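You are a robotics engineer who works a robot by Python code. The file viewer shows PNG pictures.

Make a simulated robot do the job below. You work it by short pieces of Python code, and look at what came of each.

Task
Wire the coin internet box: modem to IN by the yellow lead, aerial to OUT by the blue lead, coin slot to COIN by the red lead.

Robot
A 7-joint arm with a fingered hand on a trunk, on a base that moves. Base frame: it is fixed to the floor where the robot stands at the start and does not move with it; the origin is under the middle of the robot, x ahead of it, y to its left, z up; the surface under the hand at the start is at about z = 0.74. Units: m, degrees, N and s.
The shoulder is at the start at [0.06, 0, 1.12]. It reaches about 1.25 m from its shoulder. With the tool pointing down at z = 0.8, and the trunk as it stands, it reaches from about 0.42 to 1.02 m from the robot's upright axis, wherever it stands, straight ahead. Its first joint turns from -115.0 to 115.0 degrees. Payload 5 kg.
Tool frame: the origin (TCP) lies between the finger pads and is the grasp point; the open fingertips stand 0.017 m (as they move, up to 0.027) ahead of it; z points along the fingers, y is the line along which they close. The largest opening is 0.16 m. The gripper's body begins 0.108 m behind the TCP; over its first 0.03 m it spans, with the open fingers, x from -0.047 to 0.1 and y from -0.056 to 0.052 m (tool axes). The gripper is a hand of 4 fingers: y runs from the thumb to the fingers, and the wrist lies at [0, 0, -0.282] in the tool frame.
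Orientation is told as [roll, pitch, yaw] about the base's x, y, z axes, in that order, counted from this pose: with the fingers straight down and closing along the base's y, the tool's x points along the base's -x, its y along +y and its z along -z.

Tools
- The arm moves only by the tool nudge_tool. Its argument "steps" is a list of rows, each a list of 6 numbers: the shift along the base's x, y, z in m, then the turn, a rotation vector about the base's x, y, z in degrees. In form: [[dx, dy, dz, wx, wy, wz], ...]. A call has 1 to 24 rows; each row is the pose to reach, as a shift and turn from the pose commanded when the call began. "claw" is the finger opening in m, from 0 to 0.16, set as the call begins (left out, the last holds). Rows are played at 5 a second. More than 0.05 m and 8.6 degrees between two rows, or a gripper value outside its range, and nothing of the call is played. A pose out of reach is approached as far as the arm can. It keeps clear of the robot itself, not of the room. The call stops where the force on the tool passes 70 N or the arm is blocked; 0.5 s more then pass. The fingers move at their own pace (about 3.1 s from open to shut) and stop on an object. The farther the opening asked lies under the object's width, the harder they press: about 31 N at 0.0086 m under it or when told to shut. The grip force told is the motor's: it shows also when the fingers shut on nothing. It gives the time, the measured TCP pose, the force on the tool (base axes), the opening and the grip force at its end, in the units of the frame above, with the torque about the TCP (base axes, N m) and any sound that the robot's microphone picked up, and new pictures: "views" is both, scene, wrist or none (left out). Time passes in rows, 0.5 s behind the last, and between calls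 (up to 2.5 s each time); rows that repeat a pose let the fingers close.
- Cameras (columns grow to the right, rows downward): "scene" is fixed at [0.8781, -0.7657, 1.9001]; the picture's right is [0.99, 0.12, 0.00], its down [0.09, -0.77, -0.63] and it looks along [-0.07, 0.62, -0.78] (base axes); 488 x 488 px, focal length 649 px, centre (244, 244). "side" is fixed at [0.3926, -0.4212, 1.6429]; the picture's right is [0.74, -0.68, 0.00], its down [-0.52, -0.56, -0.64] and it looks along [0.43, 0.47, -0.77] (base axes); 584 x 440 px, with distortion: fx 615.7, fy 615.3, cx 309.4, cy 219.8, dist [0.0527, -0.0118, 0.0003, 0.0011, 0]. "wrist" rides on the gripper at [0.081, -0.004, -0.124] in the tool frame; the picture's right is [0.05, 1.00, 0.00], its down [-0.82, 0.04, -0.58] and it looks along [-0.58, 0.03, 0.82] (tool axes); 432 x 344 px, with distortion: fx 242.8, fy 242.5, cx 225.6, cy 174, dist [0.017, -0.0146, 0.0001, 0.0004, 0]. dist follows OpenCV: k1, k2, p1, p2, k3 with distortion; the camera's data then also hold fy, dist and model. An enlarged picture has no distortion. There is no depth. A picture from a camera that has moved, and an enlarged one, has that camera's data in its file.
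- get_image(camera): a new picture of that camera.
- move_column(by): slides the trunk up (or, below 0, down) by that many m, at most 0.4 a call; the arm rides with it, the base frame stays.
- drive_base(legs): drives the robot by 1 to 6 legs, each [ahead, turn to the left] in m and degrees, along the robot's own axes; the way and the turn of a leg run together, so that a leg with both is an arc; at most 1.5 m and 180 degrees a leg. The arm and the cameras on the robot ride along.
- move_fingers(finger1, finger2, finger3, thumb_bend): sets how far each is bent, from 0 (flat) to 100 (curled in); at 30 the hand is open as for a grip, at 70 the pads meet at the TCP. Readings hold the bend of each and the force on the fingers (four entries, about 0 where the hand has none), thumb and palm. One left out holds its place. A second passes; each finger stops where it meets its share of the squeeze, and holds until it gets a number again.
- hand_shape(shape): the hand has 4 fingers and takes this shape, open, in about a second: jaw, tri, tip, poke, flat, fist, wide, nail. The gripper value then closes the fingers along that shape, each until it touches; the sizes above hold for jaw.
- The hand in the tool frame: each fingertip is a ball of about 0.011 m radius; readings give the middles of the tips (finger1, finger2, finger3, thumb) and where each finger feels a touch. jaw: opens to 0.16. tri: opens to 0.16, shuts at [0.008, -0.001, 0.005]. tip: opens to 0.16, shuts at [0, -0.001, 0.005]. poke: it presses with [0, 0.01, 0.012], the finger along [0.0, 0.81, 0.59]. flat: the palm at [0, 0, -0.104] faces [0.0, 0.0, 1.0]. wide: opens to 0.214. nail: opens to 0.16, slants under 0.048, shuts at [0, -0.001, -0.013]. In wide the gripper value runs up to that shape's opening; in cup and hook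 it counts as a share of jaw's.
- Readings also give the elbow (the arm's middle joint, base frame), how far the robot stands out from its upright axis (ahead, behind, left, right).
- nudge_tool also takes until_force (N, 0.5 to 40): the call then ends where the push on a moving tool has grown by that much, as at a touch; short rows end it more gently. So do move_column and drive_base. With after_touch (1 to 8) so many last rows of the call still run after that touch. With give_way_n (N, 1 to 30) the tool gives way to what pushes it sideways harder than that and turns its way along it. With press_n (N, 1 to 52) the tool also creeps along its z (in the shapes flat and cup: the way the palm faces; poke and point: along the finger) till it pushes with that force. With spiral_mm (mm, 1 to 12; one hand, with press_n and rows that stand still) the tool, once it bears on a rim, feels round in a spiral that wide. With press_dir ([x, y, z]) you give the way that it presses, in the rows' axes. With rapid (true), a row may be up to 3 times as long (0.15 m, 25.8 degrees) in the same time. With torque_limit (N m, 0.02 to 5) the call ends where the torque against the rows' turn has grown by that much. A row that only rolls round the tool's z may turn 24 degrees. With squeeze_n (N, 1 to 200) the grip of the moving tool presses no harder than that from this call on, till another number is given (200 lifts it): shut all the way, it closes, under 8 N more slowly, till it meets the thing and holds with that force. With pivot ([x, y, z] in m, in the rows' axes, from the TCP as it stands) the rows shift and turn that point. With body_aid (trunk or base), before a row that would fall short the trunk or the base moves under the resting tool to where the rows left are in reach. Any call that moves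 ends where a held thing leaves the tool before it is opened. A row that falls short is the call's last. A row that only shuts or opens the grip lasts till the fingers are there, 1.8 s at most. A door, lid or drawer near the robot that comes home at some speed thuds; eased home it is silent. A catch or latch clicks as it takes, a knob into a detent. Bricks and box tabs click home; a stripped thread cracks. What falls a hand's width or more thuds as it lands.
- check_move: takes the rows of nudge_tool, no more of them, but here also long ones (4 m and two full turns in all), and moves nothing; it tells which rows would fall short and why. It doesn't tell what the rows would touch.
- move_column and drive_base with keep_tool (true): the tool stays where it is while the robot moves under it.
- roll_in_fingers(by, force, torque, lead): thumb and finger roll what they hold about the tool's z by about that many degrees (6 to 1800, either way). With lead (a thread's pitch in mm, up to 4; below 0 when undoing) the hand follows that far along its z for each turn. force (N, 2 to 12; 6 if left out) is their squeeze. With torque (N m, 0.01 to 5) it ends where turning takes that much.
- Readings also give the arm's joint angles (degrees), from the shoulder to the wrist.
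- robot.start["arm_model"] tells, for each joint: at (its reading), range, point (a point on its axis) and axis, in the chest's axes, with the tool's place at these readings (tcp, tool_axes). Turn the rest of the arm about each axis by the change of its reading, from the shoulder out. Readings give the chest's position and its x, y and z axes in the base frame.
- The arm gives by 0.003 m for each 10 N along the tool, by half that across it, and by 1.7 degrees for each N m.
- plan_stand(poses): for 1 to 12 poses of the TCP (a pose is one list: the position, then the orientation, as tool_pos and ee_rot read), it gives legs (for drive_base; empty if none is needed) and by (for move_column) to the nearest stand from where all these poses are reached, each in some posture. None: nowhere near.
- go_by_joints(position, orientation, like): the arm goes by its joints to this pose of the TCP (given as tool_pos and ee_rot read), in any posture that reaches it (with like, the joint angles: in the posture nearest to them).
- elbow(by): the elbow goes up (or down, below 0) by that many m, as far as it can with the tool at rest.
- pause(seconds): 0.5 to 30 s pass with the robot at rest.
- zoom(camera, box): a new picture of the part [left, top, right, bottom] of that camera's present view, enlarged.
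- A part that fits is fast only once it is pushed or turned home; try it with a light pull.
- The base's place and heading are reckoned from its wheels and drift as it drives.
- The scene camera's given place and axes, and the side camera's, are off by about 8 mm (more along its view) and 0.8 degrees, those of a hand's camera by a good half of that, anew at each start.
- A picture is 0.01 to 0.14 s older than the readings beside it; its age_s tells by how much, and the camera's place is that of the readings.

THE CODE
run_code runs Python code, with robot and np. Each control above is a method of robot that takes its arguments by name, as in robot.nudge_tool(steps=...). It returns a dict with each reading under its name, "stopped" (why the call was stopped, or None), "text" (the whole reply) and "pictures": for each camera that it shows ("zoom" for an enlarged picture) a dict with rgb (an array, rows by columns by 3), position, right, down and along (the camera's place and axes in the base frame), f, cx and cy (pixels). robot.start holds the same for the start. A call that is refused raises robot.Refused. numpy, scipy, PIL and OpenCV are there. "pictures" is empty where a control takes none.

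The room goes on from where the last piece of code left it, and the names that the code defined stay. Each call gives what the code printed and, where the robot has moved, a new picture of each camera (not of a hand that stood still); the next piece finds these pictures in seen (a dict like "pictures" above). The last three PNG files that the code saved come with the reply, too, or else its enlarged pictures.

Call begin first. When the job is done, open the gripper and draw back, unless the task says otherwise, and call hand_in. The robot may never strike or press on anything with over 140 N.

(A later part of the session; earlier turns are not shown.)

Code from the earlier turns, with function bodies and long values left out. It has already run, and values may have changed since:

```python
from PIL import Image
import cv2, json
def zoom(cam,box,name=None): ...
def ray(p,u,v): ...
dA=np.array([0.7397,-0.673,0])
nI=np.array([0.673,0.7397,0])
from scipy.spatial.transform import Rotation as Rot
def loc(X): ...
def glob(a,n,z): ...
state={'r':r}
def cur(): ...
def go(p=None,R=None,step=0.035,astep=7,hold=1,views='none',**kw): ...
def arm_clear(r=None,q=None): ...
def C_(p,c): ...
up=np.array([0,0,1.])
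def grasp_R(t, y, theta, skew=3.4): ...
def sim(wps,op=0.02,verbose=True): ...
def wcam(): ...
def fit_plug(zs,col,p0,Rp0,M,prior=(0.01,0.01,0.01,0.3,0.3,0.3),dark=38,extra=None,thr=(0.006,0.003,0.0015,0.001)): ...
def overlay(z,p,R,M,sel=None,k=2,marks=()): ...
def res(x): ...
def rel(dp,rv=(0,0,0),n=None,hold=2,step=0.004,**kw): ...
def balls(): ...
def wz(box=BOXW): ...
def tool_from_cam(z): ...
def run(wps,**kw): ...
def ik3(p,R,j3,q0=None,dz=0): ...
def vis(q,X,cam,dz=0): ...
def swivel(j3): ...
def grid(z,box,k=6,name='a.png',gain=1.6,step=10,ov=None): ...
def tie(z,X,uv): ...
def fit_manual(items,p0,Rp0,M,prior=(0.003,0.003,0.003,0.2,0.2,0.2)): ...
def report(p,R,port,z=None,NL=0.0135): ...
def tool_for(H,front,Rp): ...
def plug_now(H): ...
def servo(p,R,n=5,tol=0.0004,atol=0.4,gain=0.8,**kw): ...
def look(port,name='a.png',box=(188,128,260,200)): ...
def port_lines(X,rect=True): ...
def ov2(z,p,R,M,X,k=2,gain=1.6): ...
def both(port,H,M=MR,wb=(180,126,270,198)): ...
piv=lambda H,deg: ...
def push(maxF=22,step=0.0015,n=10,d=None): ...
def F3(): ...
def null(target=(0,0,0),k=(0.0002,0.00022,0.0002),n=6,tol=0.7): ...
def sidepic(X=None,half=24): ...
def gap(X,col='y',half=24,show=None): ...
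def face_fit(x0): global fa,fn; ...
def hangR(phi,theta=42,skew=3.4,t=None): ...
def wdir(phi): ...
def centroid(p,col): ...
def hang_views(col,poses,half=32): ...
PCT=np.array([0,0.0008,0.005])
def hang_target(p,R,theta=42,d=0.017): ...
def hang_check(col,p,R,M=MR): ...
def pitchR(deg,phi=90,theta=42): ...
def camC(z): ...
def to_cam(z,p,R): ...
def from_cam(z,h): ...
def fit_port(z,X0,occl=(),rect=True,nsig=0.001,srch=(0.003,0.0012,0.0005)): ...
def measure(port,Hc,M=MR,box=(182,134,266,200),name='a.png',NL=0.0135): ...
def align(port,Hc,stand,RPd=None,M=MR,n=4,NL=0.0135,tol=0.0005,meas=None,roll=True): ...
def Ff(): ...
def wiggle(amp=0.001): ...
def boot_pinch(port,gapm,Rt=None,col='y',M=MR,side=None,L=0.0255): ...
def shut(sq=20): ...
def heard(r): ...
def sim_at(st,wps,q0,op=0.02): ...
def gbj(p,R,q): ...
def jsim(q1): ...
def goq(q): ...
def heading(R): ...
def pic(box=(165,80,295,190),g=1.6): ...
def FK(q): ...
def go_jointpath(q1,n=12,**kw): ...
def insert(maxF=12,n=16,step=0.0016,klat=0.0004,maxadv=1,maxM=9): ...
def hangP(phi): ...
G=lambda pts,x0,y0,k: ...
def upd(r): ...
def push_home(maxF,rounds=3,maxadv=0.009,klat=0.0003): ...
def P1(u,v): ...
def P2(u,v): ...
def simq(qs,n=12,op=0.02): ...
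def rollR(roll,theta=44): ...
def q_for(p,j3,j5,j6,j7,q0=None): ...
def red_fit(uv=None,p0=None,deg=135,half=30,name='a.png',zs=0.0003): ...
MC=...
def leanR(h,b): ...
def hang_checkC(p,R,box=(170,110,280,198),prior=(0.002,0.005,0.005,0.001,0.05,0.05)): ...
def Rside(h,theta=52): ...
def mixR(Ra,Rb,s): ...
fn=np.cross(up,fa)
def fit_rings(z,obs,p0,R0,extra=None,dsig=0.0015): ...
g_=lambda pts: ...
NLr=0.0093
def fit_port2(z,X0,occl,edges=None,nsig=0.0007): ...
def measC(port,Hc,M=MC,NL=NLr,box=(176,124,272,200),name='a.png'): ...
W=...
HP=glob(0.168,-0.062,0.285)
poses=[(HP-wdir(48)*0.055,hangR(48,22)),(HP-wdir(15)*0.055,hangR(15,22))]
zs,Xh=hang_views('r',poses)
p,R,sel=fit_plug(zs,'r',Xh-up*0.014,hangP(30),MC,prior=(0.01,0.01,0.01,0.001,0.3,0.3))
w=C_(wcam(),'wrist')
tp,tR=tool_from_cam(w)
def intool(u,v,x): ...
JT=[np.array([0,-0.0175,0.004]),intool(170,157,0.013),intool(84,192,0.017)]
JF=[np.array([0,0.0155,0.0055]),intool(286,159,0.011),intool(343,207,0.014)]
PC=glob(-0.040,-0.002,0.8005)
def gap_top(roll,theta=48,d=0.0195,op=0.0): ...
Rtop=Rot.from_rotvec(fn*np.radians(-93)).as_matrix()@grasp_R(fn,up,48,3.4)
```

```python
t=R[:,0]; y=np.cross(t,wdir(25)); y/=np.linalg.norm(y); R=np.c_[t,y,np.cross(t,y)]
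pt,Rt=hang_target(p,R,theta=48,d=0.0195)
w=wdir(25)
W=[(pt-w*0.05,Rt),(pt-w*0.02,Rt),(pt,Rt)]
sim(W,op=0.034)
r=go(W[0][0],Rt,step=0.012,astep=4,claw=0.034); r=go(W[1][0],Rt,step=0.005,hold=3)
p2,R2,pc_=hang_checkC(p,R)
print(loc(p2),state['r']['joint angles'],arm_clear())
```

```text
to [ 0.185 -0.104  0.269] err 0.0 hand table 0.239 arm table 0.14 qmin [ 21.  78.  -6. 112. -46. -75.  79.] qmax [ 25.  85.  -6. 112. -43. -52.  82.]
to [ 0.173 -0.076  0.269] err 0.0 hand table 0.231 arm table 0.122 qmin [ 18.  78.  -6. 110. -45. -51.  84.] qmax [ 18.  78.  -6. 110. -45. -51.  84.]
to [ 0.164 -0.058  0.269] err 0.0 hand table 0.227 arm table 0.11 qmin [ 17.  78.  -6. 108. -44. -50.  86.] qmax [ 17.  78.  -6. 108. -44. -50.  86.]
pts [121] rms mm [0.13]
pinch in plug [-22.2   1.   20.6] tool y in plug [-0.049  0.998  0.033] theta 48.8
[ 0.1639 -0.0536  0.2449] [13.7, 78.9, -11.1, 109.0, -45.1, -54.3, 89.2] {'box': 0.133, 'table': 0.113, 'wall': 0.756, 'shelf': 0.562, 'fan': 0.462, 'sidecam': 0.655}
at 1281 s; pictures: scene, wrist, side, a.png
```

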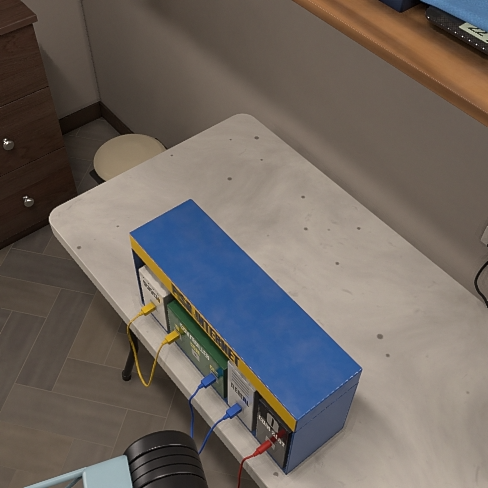

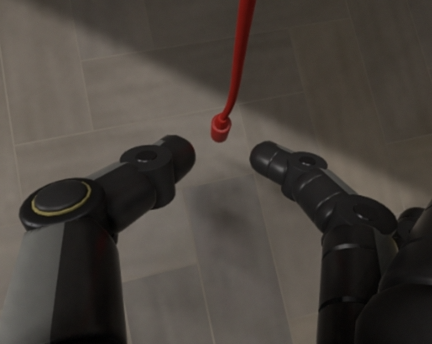

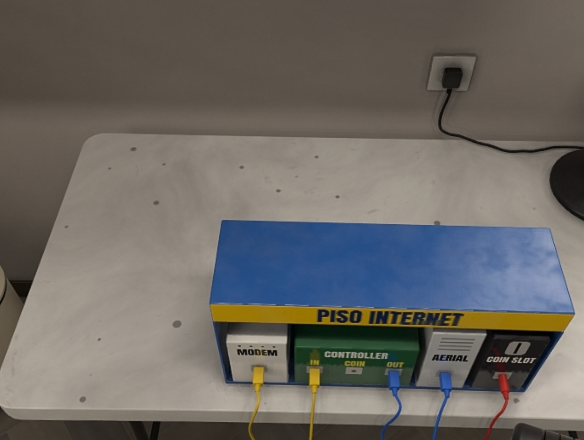

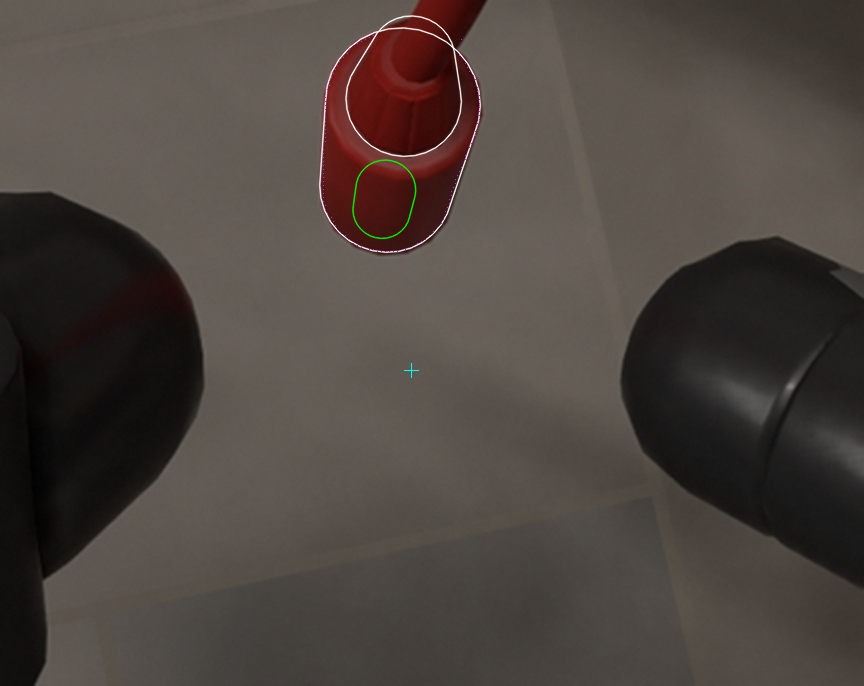

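```python
d=R2@(np.array([-0.019,0,0])-pc_); rel(d,hold=4,step=0.003)
rel([0,0,0],n=1,hold=5,claw=0.02)
p2,R2,pc_=hang_checkC(p2,R2); print(loc(p2))
```

```text
rel -> [ 0.1637 -0.0594  0.2679] F(a,n,z) [ 0.11 -0.06 -0.11] M [-0.01, 0.01, 0.03] w 0.0312 0.0 ff [0.0, 0.0, 0.0, 0.0, 0.0, 0.0] None 
rel -> [ 0.1637 -0.0594  0.2678] F(a,n,z) [-0.   -0.04  0.12] M [-0.02, -0.01, 0.03] w 0.0186 0.1 ff [0.0, 0.0, 0.0, 0.0, 0.1, 0.1] None 
pts [113] rms mm [0.17]
pinch in plug [-18.7  -0.    3.4] tool y in plug [-0.046  0.998  0.033] theta 49.0
[ 0.1627 -0.0502  0.2442]
at 1286 s; pictures: scene, wrist, side, a.png
```

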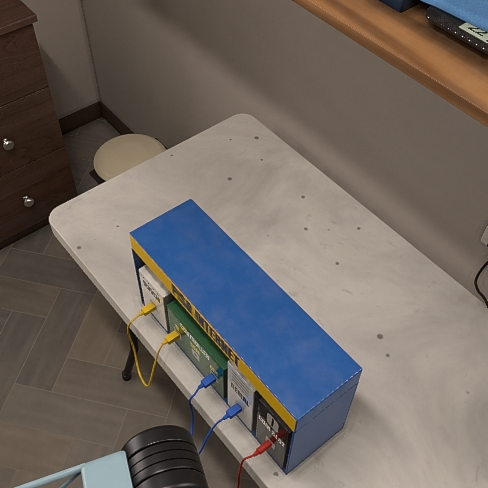

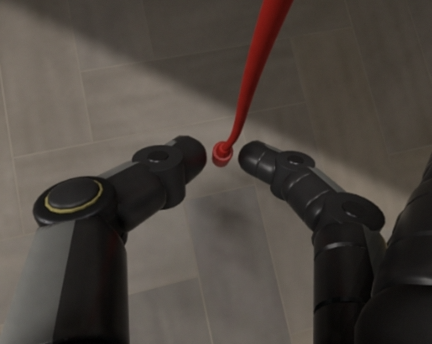

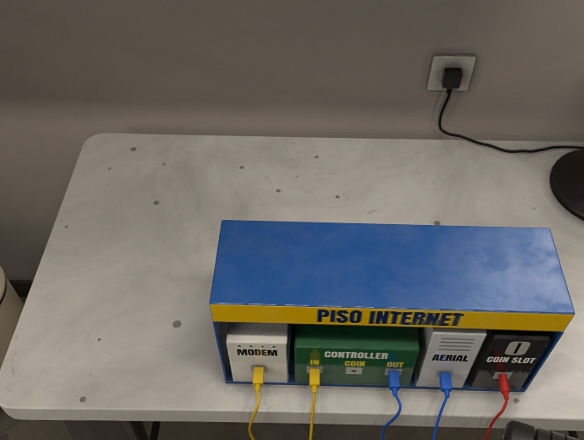

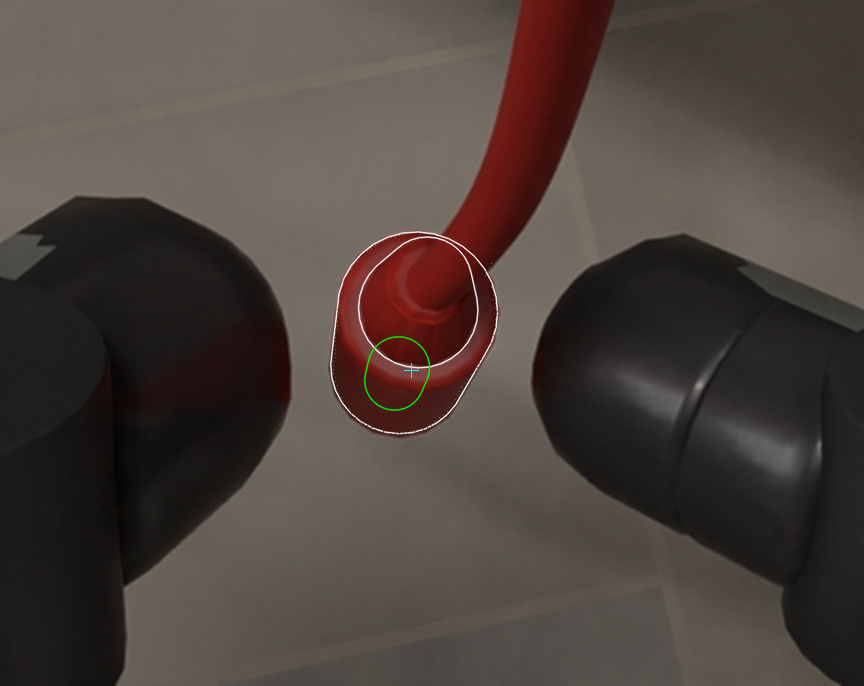

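```python
pt,Rt=hang_target(p2,R2,theta=46.3,d=0.019); _,Rn=cur()
rv=Rot.from_matrix(Rt@Rn.T).as_rotvec(degrees=True); print(rv)
rel([0,0,0],rv,n=4,hold=4,pivot=[float(x) for x in Rn@PCT])
for i in range(3):
    r=upd(robot.pause(seconds=1.3)); p2,R2,pc_=hang_checkC(p2,R2)
print(loc(p2))
```

```text
[ 2.6968 -0.8277 -0.2918]
rel -> [ 0.1638 -0.0593  0.2677] F(a,n,z) [-0.12  0.08  0.08] M [-0.01, 0.02, 0.0] w 0.0186 0.1 ff [0.0, 0.1, 0.0, 0.1, 0.0, 0.0] None 
pts [117] rms mm [0.15]
pinch in plug [-19.5   0.3   4. ] tool y in plug [-0.046  0.998  0.04 ] theta 46.1
pts [117] rms mm [0.15]
pinch in plug [-19.3   0.3   3.9] tool y in plug [-0.047  0.998  0.04 ] theta 46.2
pts [118] rms mm [0.15]
pinch in plug [-19.2   0.3   3.9] tool y in plug [-0.046  0.998  0.04 ] theta 46.2
[ 0.1626 -0.0497  0.2448]
at 1291 s; pictures: scene, wrist, side, a.png
```

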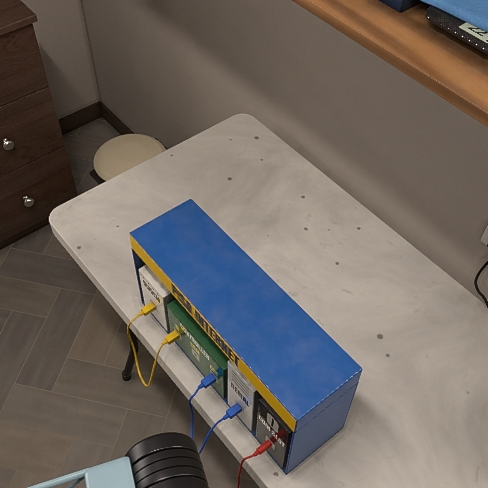

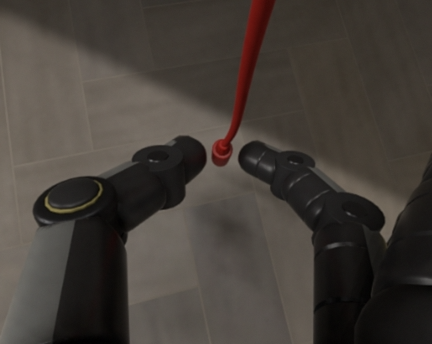

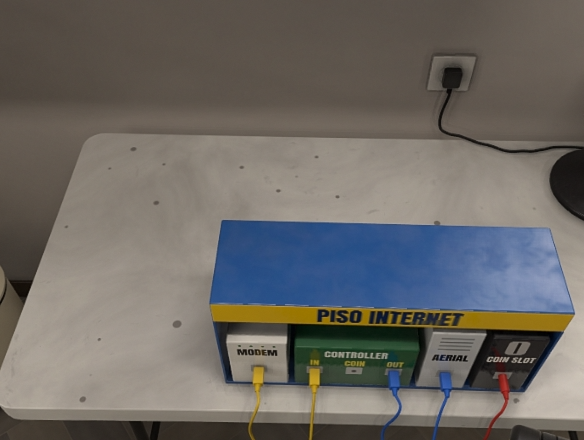

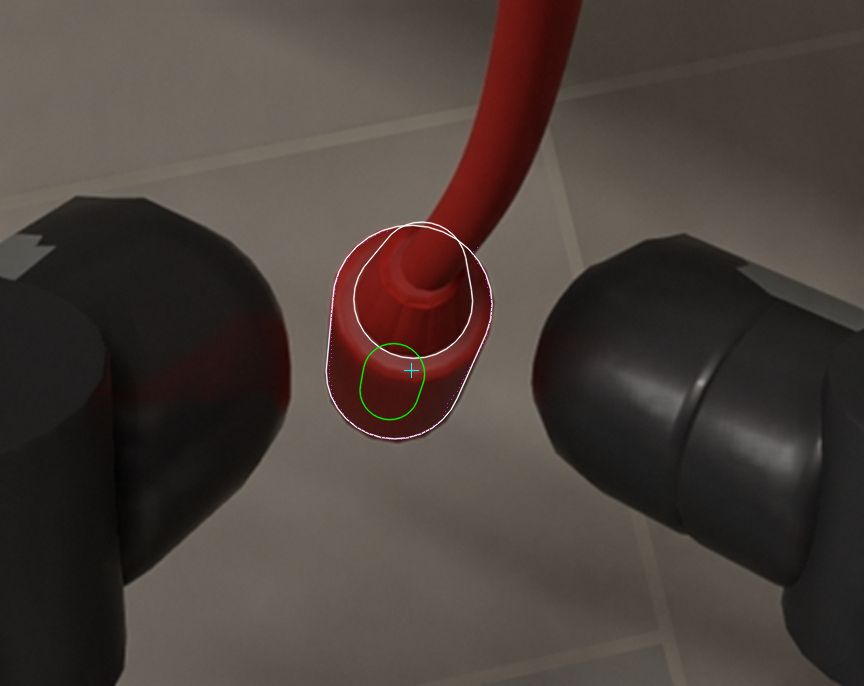

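```python
d=R2@(np.array([-0.019,0,0])-pc_); rel(d,hold=5,n=3)
p2,R2,pc_=hang_checkC(p2,R2); print(loc(p2))
if abs(pc_[2])>0.001:
    d=R2@(np.array([-0.019,0,0])-pc_); rel(d*0.9,hold=5,n=2); p2,R2,pc_=hang_checkC(p2,R2); print(loc(p2))
```

```text
rel -> [ 0.162  -0.0543  0.2664] F(a,n,z) [-0.14  0.24 -0.17] M [-0.03, 0.0, 0.02] w 0.0186 0.0 ff [0.0, 0.1, 0.0, 0.1, 0.0, 0.0] None 
pts [115] rms mm [0.14]
pinch in plug [-18.6  -0.1  -0.5] tool y in plug [-0.045  0.998  0.038] theta 46.2
[ 0.1619 -0.0507  0.2447]
at 1293 s; pictures: scene, wrist, side, a.png
```

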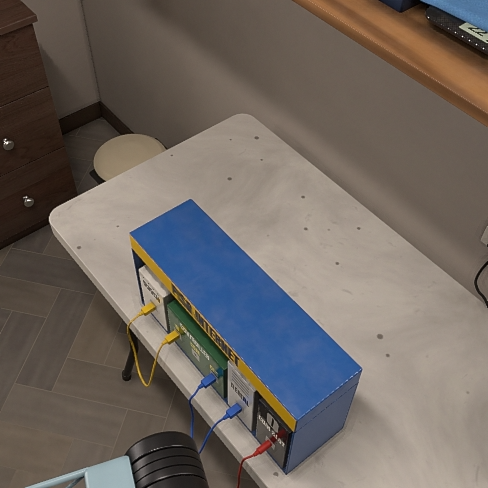

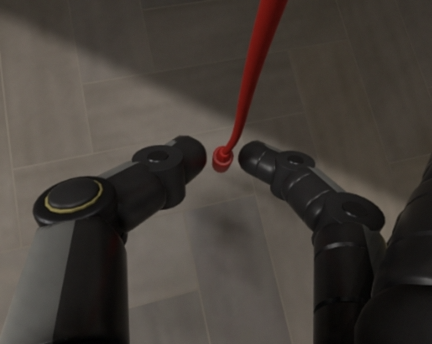

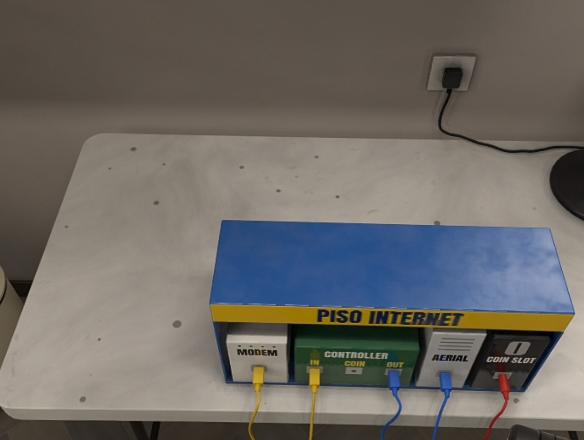

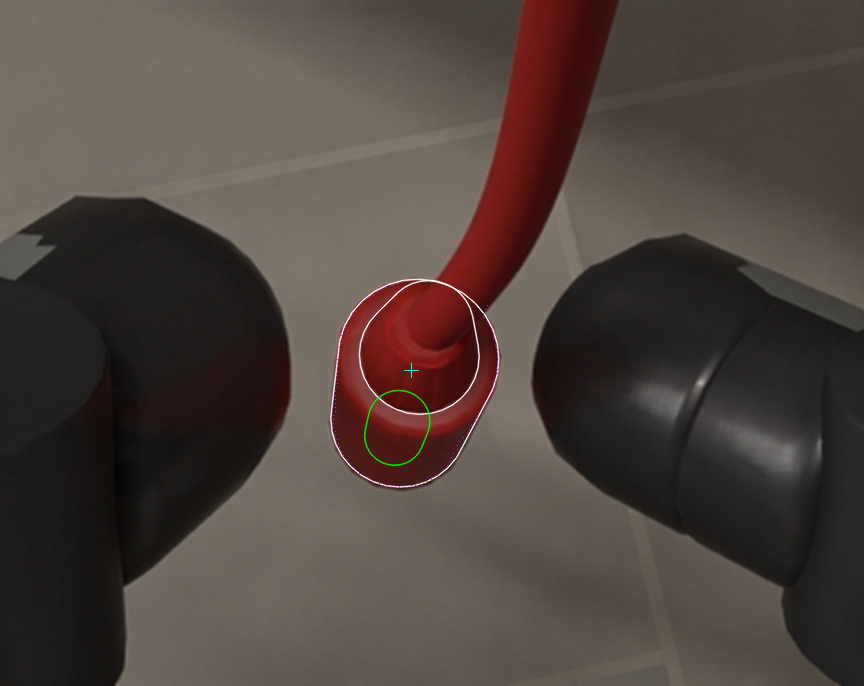

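```python
r=rel([0,0,0],n=1,hold=9,claw=0.0,squeeze_n=5); print(r.get('touch'))
r=rel([0,0,0],n=1,hold=6,claw=0.0,squeeze_n=20); print(r.get('touch'))
for i in range(2): r=upd(robot.move_fingers(finger1=0,finger3=0))
print(r['bend'],r['finger forces'],r.get('touch'))
z=wz([188,128,260,190]); Image.fromarray(z['rgb']).save('a.png')
def Rroll(roll,theta=46): return Rot.from_rotvec(fn*np.radians(roll)).as_matrix()@grasp_R(fn,up,theta,3.4)
W1=[(glob(0.19,-0.10,0.285),hangR(35,46)),(glob(0.22,-0.15,0.31),hangR(50,46))]
sim(W1,op=0.01)
W2=[(glob(0.22,-0.15,0.49),hangR(50,46)),(glob(0.24,-0.21,0.60),pitchR(25,70,46)),(glob(0.22,-0.17,0.73),pitchR(62,80,46)),(glob(0.17,-0.12,0.83),Rroll(-25)),(glob(0.07,-0.10,0.84),Rroll(-60)),(glob(-0.035,-0.085,0.83),Rroll(-93)),(glob(-0.04,-0.07,0.804),Rroll(-93)),(glob(-0.04,-0.025,0.804),Rroll(-93))]
st=loc(np.array(state['r']['chest position'])); print(st)
sim_at((st[0],st[1],st[2]+0.18,41.0),W2,state['r']['joint angles'],op=0.01)
```

```text
rel -> [ 0.1621 -0.0542  0.2665] F(a,n,z) [-0.03  0.05  0.  ] M [0.01, 0.02, -0.02] w 0.007 5.3 ff [0.0, 5.2, 0.0, 0.1, 5.2, 0.1] None 
[None, [-0.0005, 0.005, 0.0065], None, [0.0003, -0.0065, 0.0053]]
rel -> [ 0.1621 -0.0542  0.2665] F(a,n,z) [-0.04 -0.12  0.05] M [-0.01, -0.01, 0.01] w 0.0066 19.5 ff [0.1, 18.9, 0.0, 0.0, 18.9, 0.0] None 
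[None, [0.0, 0.0054, 0.0049], None, [-0.0007, -0.0066, 0.0042]]
[1.0, 69.0, 0.0, 68.0] [0.0, 19.0, 0.0, 0.1, 18.8, 0.1] [None, [-0.0001, 0.006, 0.0048], None, [-0.0007, -0.0055, 0.0038]]
to [ 0.19  -0.1    0.285] err 0.0 hand table 0.226 arm table 0.121 qmin [ 18.  79. -10. 107. -60. -55.  86.] qmax [ 21.  80. -10. 107. -52. -55.  88.]
to [ 0.22 -0.15  0.31] err 0.0 hand table 0.225 arm table 0.153 qmin [ 26.  76. -10. 105. -83. -54.  86.] qmax [ 29.  77. -10. 107. -72. -54.  86.]
[-0.0222 -0.7257  0.8875]
start [ 29.  76. -10. 105. -83. -54.  86.] 0.0 {'box': 0.217, 'table': 0.176, 'wall': 0.823, 'shelf': 0.505, 'fan': 0.506, 'sidecam': 0.482}
to [ 0.24 -0.21  0.6 ] err 0.0 hand table 0.057 arm table 0.2 qmin [ 32.  69. -10. 108. -97. -67.  58.] qmax [ 40.  74. -10. 111. -86. -57.  78.]
to [ 0.22 -0.17  0.73] err 0.0 hand table 0.052 arm table 0.265 qmin [ 40.  65. -10. 113. -95. -88.  26.] qmax [ 40.  68. -10. 115. -93. -72.  49.]
to [ 0.17 -0.12  0.83] err 0.0 hand table 0.087 arm table 0.251 qmin [ 32.  51. -10. 117. -92. -88. -12.] qmax [ 38.  63. -10. 123. -88. -83.  18.]
to [ 0.07 -0.1   0.84] err 0.0 hand box 0.08 arm sidecam 0.17 qmin [ 13.  35. -10. 128. -83. -77. -39.] qmax [ 28.  47. -10. 139. -62. -57. -18.]
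to [-0.035 -0.085  0.83 ] err 0.0 hand box 0.065 arm sidecam 0.072 qmin [-18.  30. -10. 142. -51. -51. -83.] qmax [  6.  33. -10. 144.  -4. -40. -48.]
to [-0.04  -0.07   0.804] err 0.0 hand box 0.05 arm sidecam 0.096 qmin [-18.  35. -10. 141.  -4. -42. -83.] qmax [-18.  35. -10. 141.  -4. -42. -83.]
to [-0.04  -0.025  0.804] err 0.0 hand box 0.005 arm sidecam 0.1 qmin [-18.  35. -10. 136.  -5. -39. -82.] qmax [-18.  36. -10. 139.  -4. -37. -82.]
at 1299 s; pictures: scene, wrist, side, a.png
```

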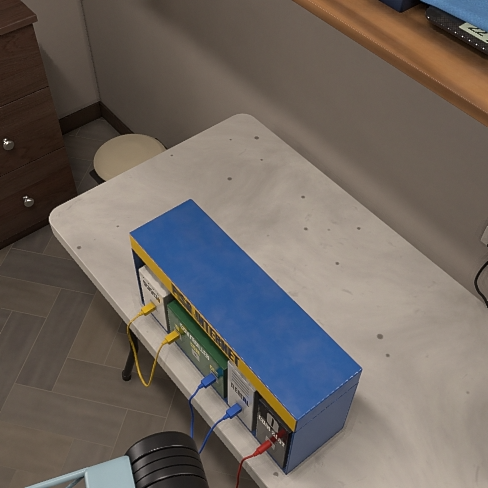

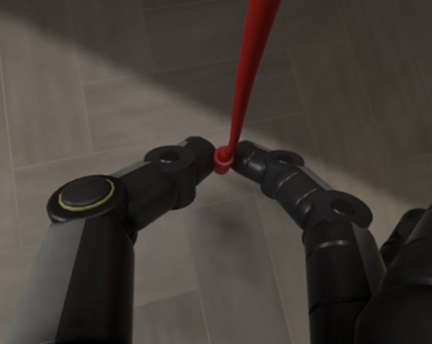

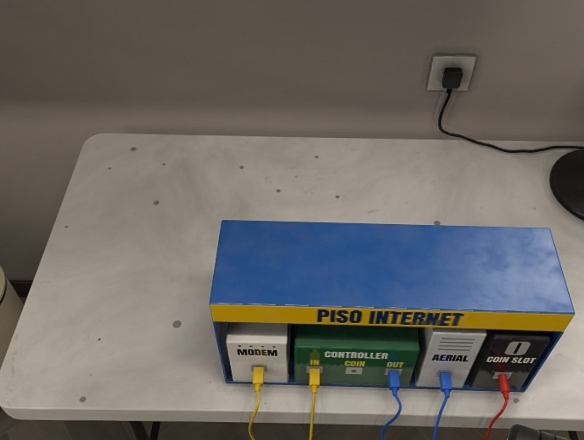

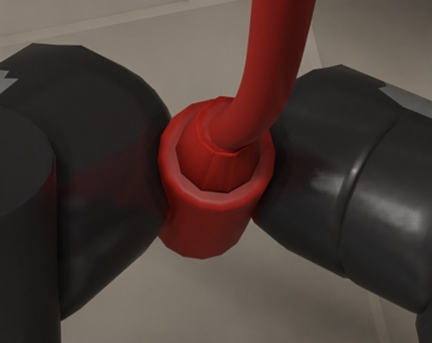

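```python
r=run(W1,step=0.012,astep=3.5)
r=upd(robot.move_column(by=0.14)); print(loc(r['tool_pos']),r['chest position'],r['stopped'])
W2=[(glob(0.22,-0.16,0.50),hangR(55,46)),(glob(0.24,-0.21,0.60),pitchR(25,70,46)),(glob(0.22,-0.17,0.73),pitchR(62,80,46)),(glob(0.17,-0.12,0.83),Rroll(-25)),(glob(0.07,-0.10,0.84),Rroll(-60)),(glob(-0.035,-0.078,0.83),Rroll(-93)),(glob(-0.04,-0.07,0.804),Rroll(-93)),(glob(-0.04,-0.025,0.804),Rroll(-93))]
sim(W2,op=0.01)
r=run(W2[:3],step=0.014,astep=3.5)
w=wcam(); Image.fromarray(np.asarray(w['rgb'])).resize((864,688)).save('a.png')
```

```text
at [ 0.191 -0.101  0.285] err 0.0012 0.4 [17.4, 79.5, -13.9, 107.5, -58.2, -59.1, 88.8] table 0.129 [-0.3, -0.4, 0.0] 18.9
at [ 0.22  -0.151  0.31 ] err 0.001 0.5 [19.3, 78.5, -20.4, 105.9, -76.3, -64.6, 87.9] table 0.143 [0.7, -1.1, -0.1] 18.9
[ 0.2188 -0.1496  0.4495] [0.238, -0.7173, 1.0251] None
to [ 0.22 -0.16  0.5 ] err 0.0 hand table 0.124 arm table 0.167 qmin [ 20.  73. -21. 107. -85. -64.  88.] qmax [ 20.  76. -21. 109. -80. -64.  89.]
to [ 0.24 -0.21  0.6 ] err 0.0 hand table 0.06 arm table 0.202 qmin [ 24.  67. -21. 112. -93. -77.  59.] qmax [ 30.  70. -21. 115. -86. -68.  78.]
to [ 0.22 -0.17  0.73] err 0.0 hand table 0.052 arm table 0.265 qmin [ 30.  63. -21. 116. -91. -98.  27.] qmax [ 31.  65. -21. 118. -89. -82.  50.]
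to [ 0.17 -0.12  0.83] err 0.0 hand table 0.087 arm table 0.251 qmin [ 22.  48. -21. 120. -89. -97.  -8.] qmax [ 29.  60. -21. 125. -85. -91.  20.]
to [ 0.07 -0.1   0.84] err 0.0 hand box 0.08 arm sidecam 0.149 qmin [  3.  30. -21. 129. -82. -83. -31.] qmax [ 19.  43. -21. 140. -66. -58. -14.]
to [-0.035 -0.078  0.83 ] err 0.0 hand box 0.058 arm sidecam 0.089 qmin [-27.  25. -21. 142. -56. -51. -76.] qmax [ -4.  28. -21. 144. -10. -34. -39.]
to [-0.04  -0.07   0.804] err 0.0 hand box 0.05 arm sidecam 0.11 qmin [-28.  30. -21. 142. -10. -37. -75.] qmax [-28.  30. -21. 142. -10. -37. -75.]
to [-0.04  -0.025  0.804] err 0.0 hand box 0.005 arm sidecam 0.114 qmin [-28.  31. -21. 136. -12. -35. -74.] qmax [-27.  32. -21. 139. -11. -33. -72.]
at [ 0.221 -0.16   0.501] err 0.0011 0.2 [18.1, 73.4, -23.3, 108.8, -83.2, -66.2, 89.2] table 0.171 [0.5, 0.5, 0.3] 18.9
at [ 0.239 -0.21   0.599] err 0.0013 0.3 [26.6, 68.9, -24.9, 114.4, -90.0, -81.4, 58.2] box 0.249 [0.1, 0.2, -0.3] 18.9
at [ 0.221 -0.169  0.73 ] err 0.0013 0.4 [26.1, 64.6, -25.4, 117.6, -87.0, -102.2, 27.8] box 0.263 [-0.3, 0.2, 0.7] 18.9
at 1312 s; pictures: scene, wrist, side, a.png
```

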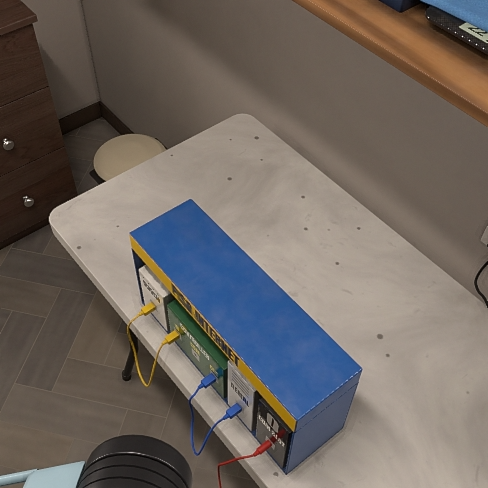

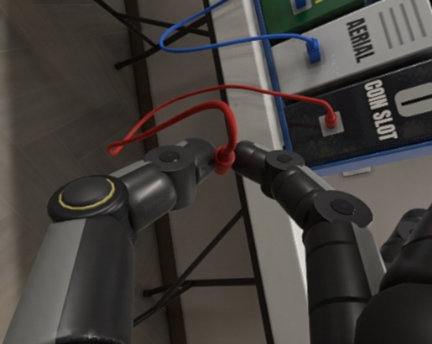

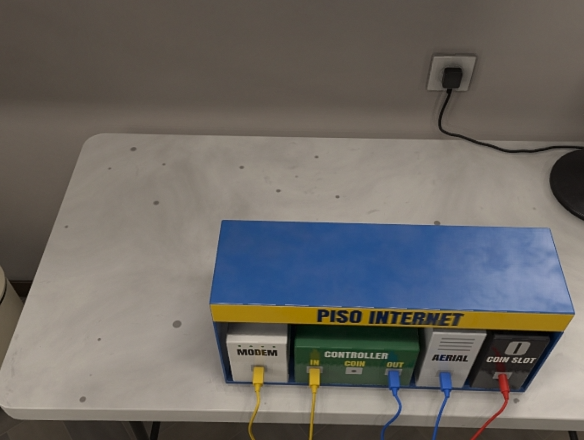

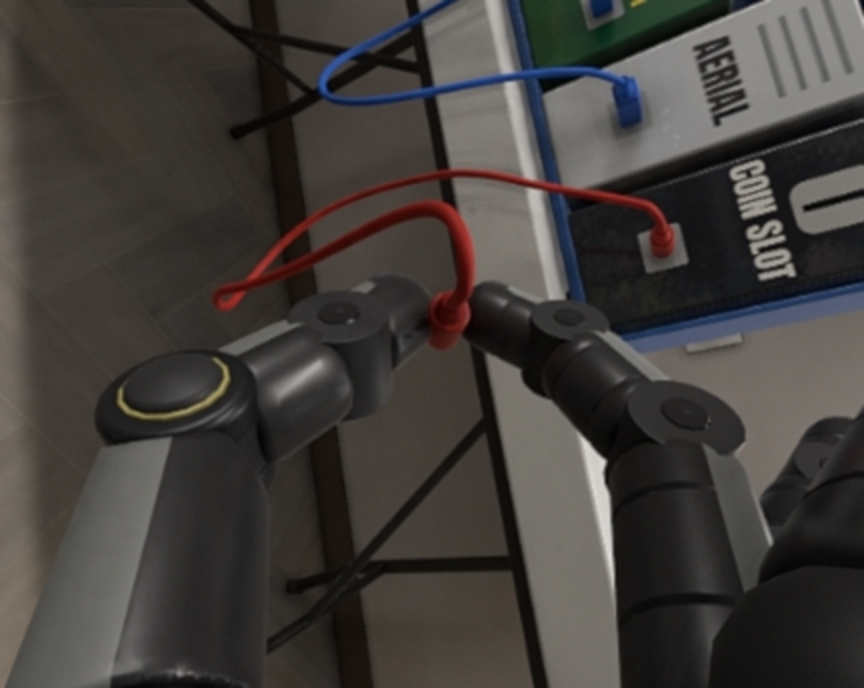

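```python
r=run(W2[3:5],step=0.010,astep=3)
w=wcam(); Image.fromarray(np.asarray(w['rgb'])).resize((864,688)).save('a.png')
sim(W2[5:],op=0.01)
```

```text
at [ 0.17  -0.121  0.83 ] err 0.0011 0.6 [20.0, 48.7, -23.8, 125.1, -84.9, -92.7, -8.3] table 0.255 [0.3, -1.1, -0.7] 18.9
at [ 0.068 -0.099  0.841] err 0.0025 0.4 [-3.0, 32.3, -27.8, 139.6, -65.2, -62.8, -29.7] sidecam 0.142 [0.7, 0.9, -0.2] 18.9
to [-0.035 -0.078  0.83 ] err 0.0 hand box 0.058 arm sidecam 0.092 qmin [-34.  27. -28. 142. -56. -55. -70.] qmax [-10.  29. -28. 144. -14. -35. -37.]
to [-0.04  -0.07   0.804] err 0.0 hand box 0.05 arm sidecam 0.115 qmin [-34.  31. -28. 142. -14. -38. -69.] qmax [-34.  31. -28. 142. -14. -38. -69.]
to [-0.04  -0.025  0.804] err 0.0 hand box 0.005 arm sidecam 0.12 qmin [-34.  32. -28. 136. -16. -36. -67.] qmax [-34.  33. -28. 139. -15. -34. -65.]
at 1319 s; pictures: scene, wrist, side, a.png
```

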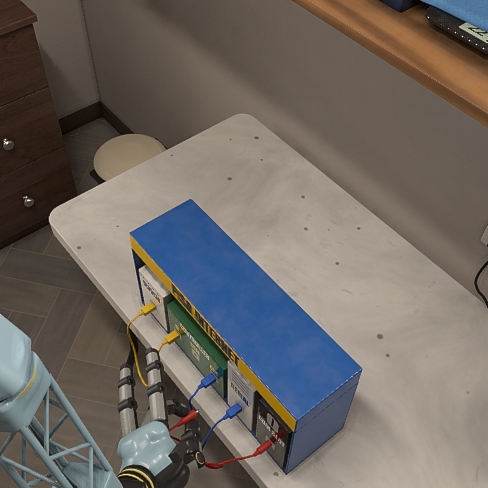

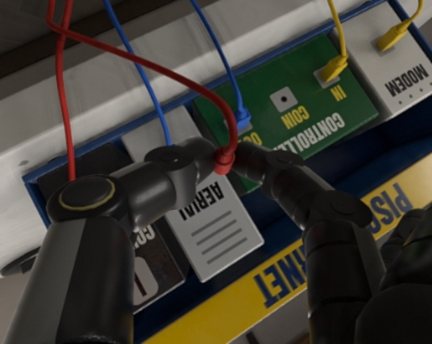

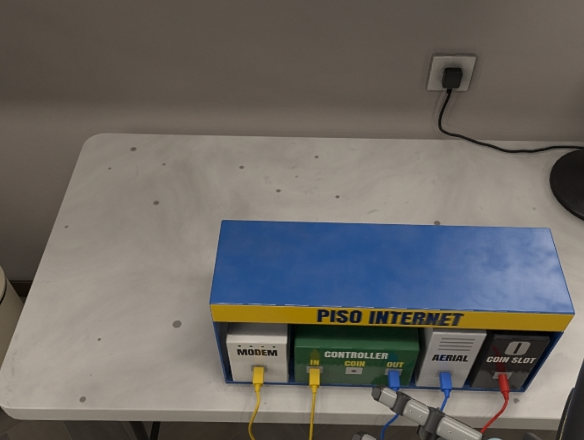

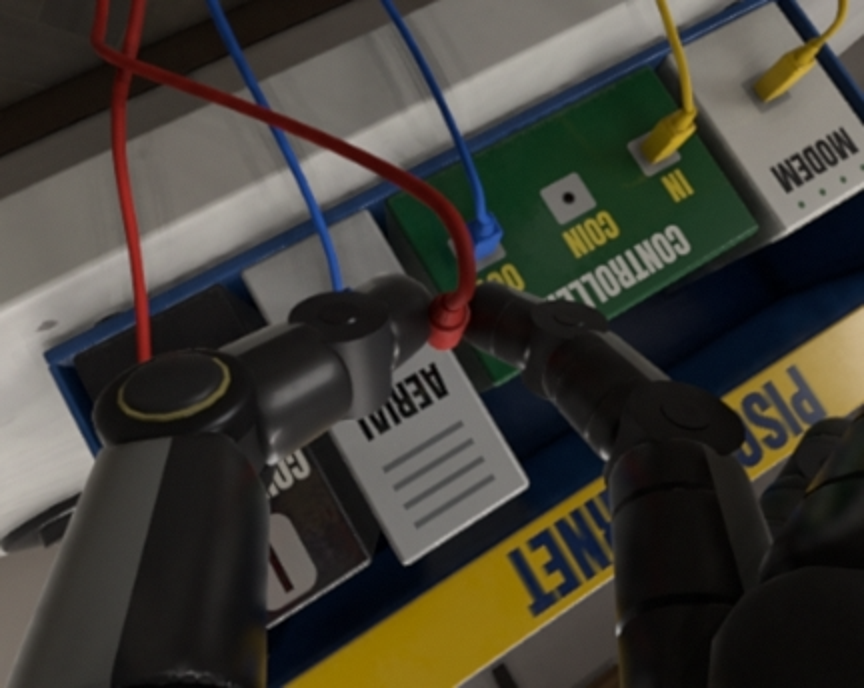

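```python
r=run(W2[5:6],step=0.008,astep=2.5)
r=upd(robot.pause(seconds=1.5)); print(F3())
w=wcam(); Image.fromarray(np.asarray(w['rgb'])).resize((864,688)).save('a.png')
Image.fromarray(np.asarray(zoom('scene',[100,290,298,488])['rgb'])).save('b.png')
```

```text
at [-0.035 -0.078  0.831] err 0.0008 0.3 [-26.4, 25.3, -20.0, 143.6, -10.6, -34.4, -76.1] sidecam 0.088 [-0.1, -0.1, -0.5] 19.0
[-0.109   0.0901 -0.29  ]
at 1326 s; pictures: scene, wrist, side, a.png, b.png
```

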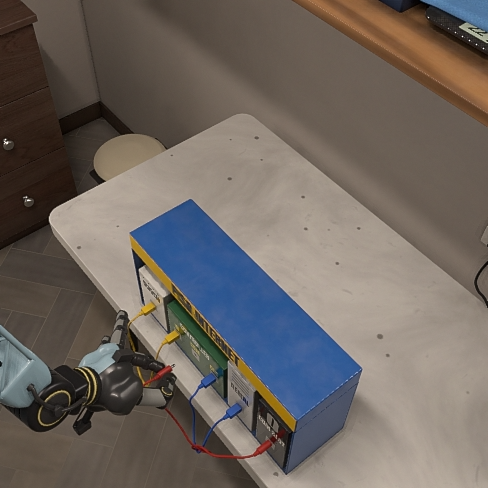

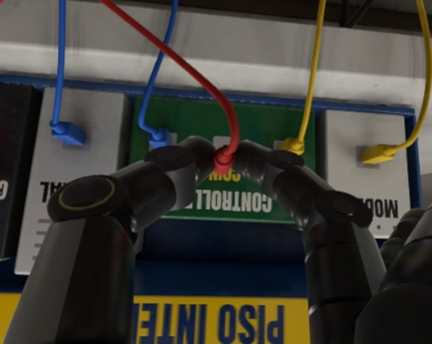

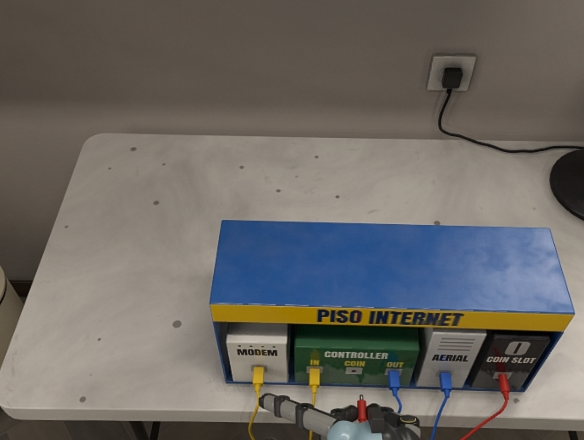

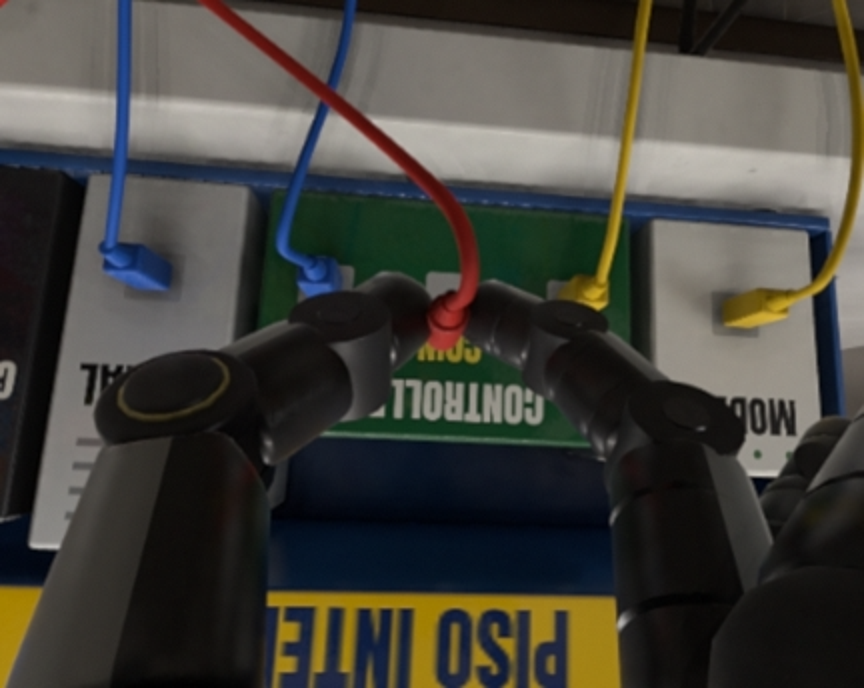

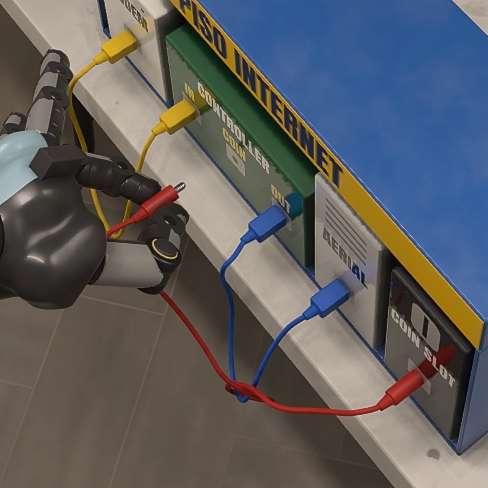

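```python
r=run([(glob(-0.04,-0.068,0.797),Rroll(-93))],step=0.005,astep=2.5,hold=4)
z=wz([194,134,254,184]); grid(z,(130,65,300,300),k=4,gain=1.5)
z2=wz([176,130,272,206]); Image.fromarray(cv2.resize(np.asarray(z2['rgb']),None,fx=2,fy=2,interpolation=cv2.INTER_CUBIC)).save('b.png')
```

```text
at [-0.04  -0.069  0.798] err 0.0013 0.4 [-26.8, 30.5, -19.4, 141.9, -9.0, -37.3, -75.8] sidecam 0.113 [-0.4, 0.4, -0.6] 19.0
at 1328 s; pictures: scene, wrist, side, a.png, b.png
```

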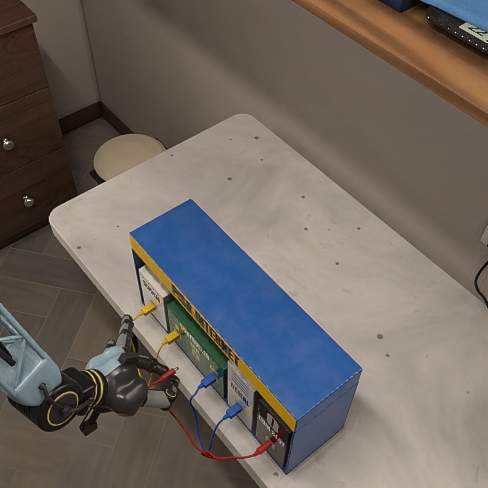

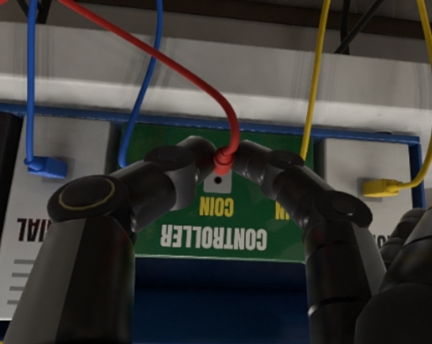

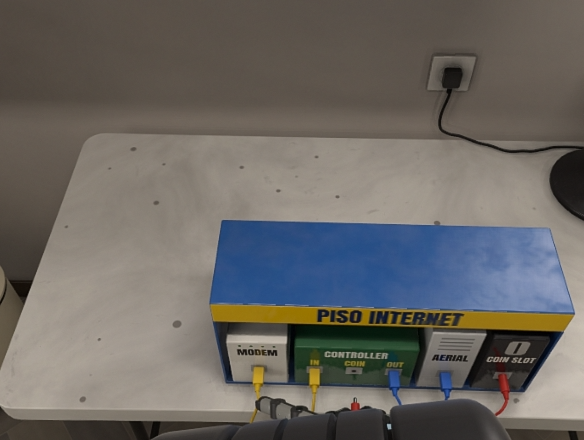

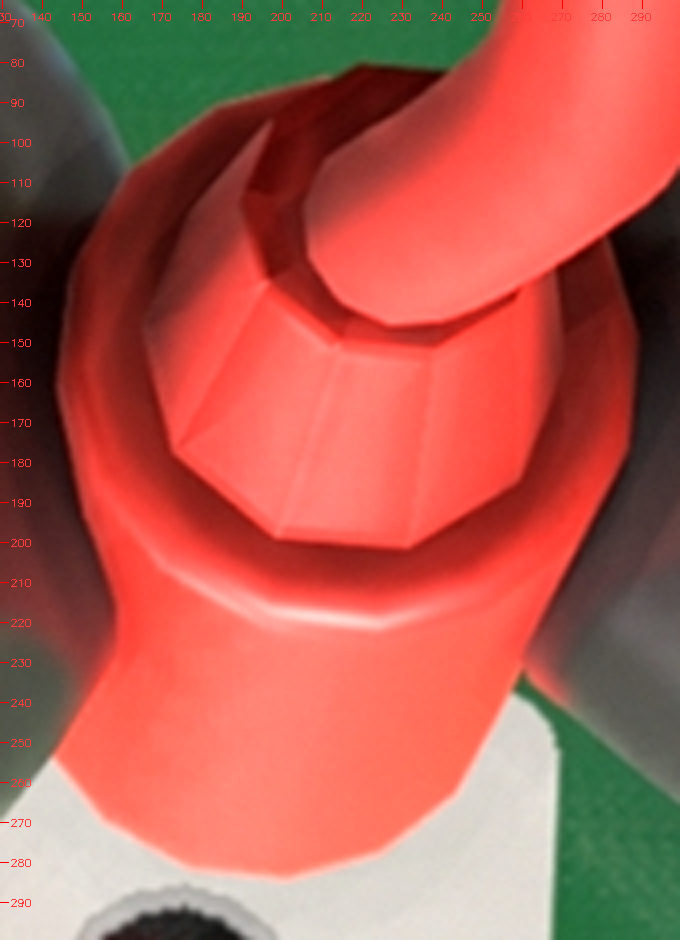

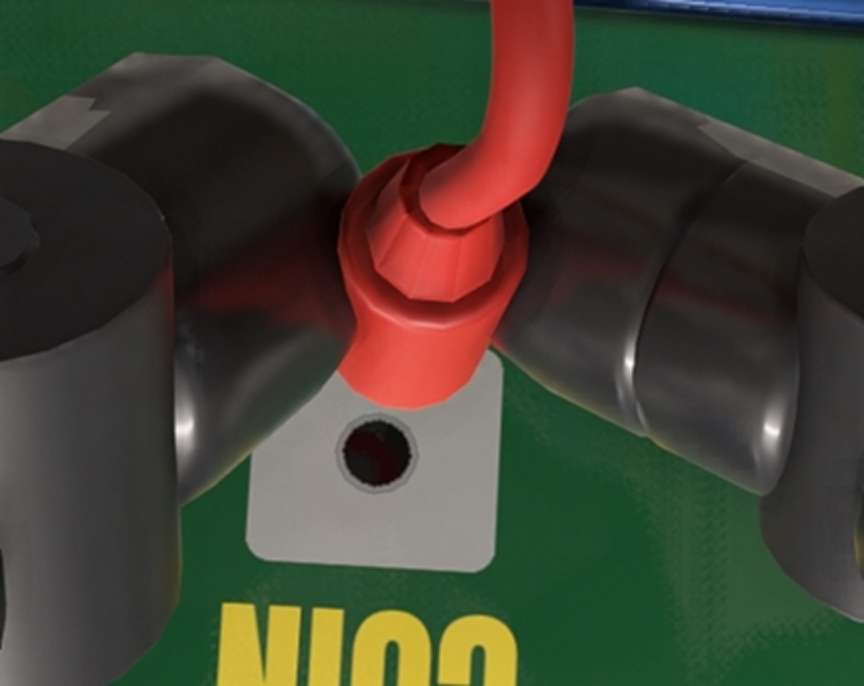

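```python
g_=lambda pts: G(pts,130,65,4)
obs={'rear':g_([(218,106),(128,172),(72,275),(57,385),(637,340),(628,450),(607,240)]),
'front':g_([(105,820),(190,866),(288,879),(382,851),(455,795)]),
'base':g_([(146,335),(175,453),(275,537),(410,548),(520,480),(563,365)]),
'end':g_([(363,64),(275,115),(243,200),(268,283),(338,347),(435,349)])}
tp,tR=tool_from_cam(z); pg=tp+tR@PCT+fn*0.0187
pf,Rf=fit_rings(z,obs,pg,np.c_[fn,up,np.cross(fn,up)])
o,d=ray(z2,377/2,452.5/2); s=((glob(0,-0.002,0)-o)@nI)/(d@nI); XC=o+d*s; print(loc(XC))
report(pf,Rf,XC,z,NL=NLr); Hc=to_cam(z,pf,Rf)
Image.fromarray(overlay(z,pf,Rf,MC)).save('b.png')
z_,p_,R_,XC=measC(XC,Hc,box=(176,130,272,206)); print(loc(XC))
```

```text
res [-0.2  0.1 -0.2  2.1 -0.1  1.2 -0.5  0.2 -0.  -0.4  0.1 -0.4  0.1  0.2 -2.1 -0.1  0.8  1.   0.5 -1.1 -0.2  1.   0.4 -0.2 -1.   0.7 -1.2 -0.3 -0.2 -0.8  0.5
 -0.1 -0.   0.2] dr [ 0.02  0.01 -0.07 -0.08] sig [1.19 0.22 0.08] [0.1 0.2]
[-0.0401 -0.002   0.8003]
tip-port (a,n,z) mm [  0.4 -36.4  -2.7] yaw(+right) 0.6 pitch(+up) 3.5 roll(top to right) -0.0
pinch in plug mm [-17.9  -1.2   0.6] theta 42.2
port inl a 33 z 25 of 58 [-0.0399 -0.0018  0.8002] moved mm [ 0.2  0.2 -0.1]
tip-port mm [  0.2 -36.7  -2.6] yaw 0.6 pitch 3.5
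[-0.0399 -0.0018  0.8002]
at 1328 s; pictures: b.png, a.png
```

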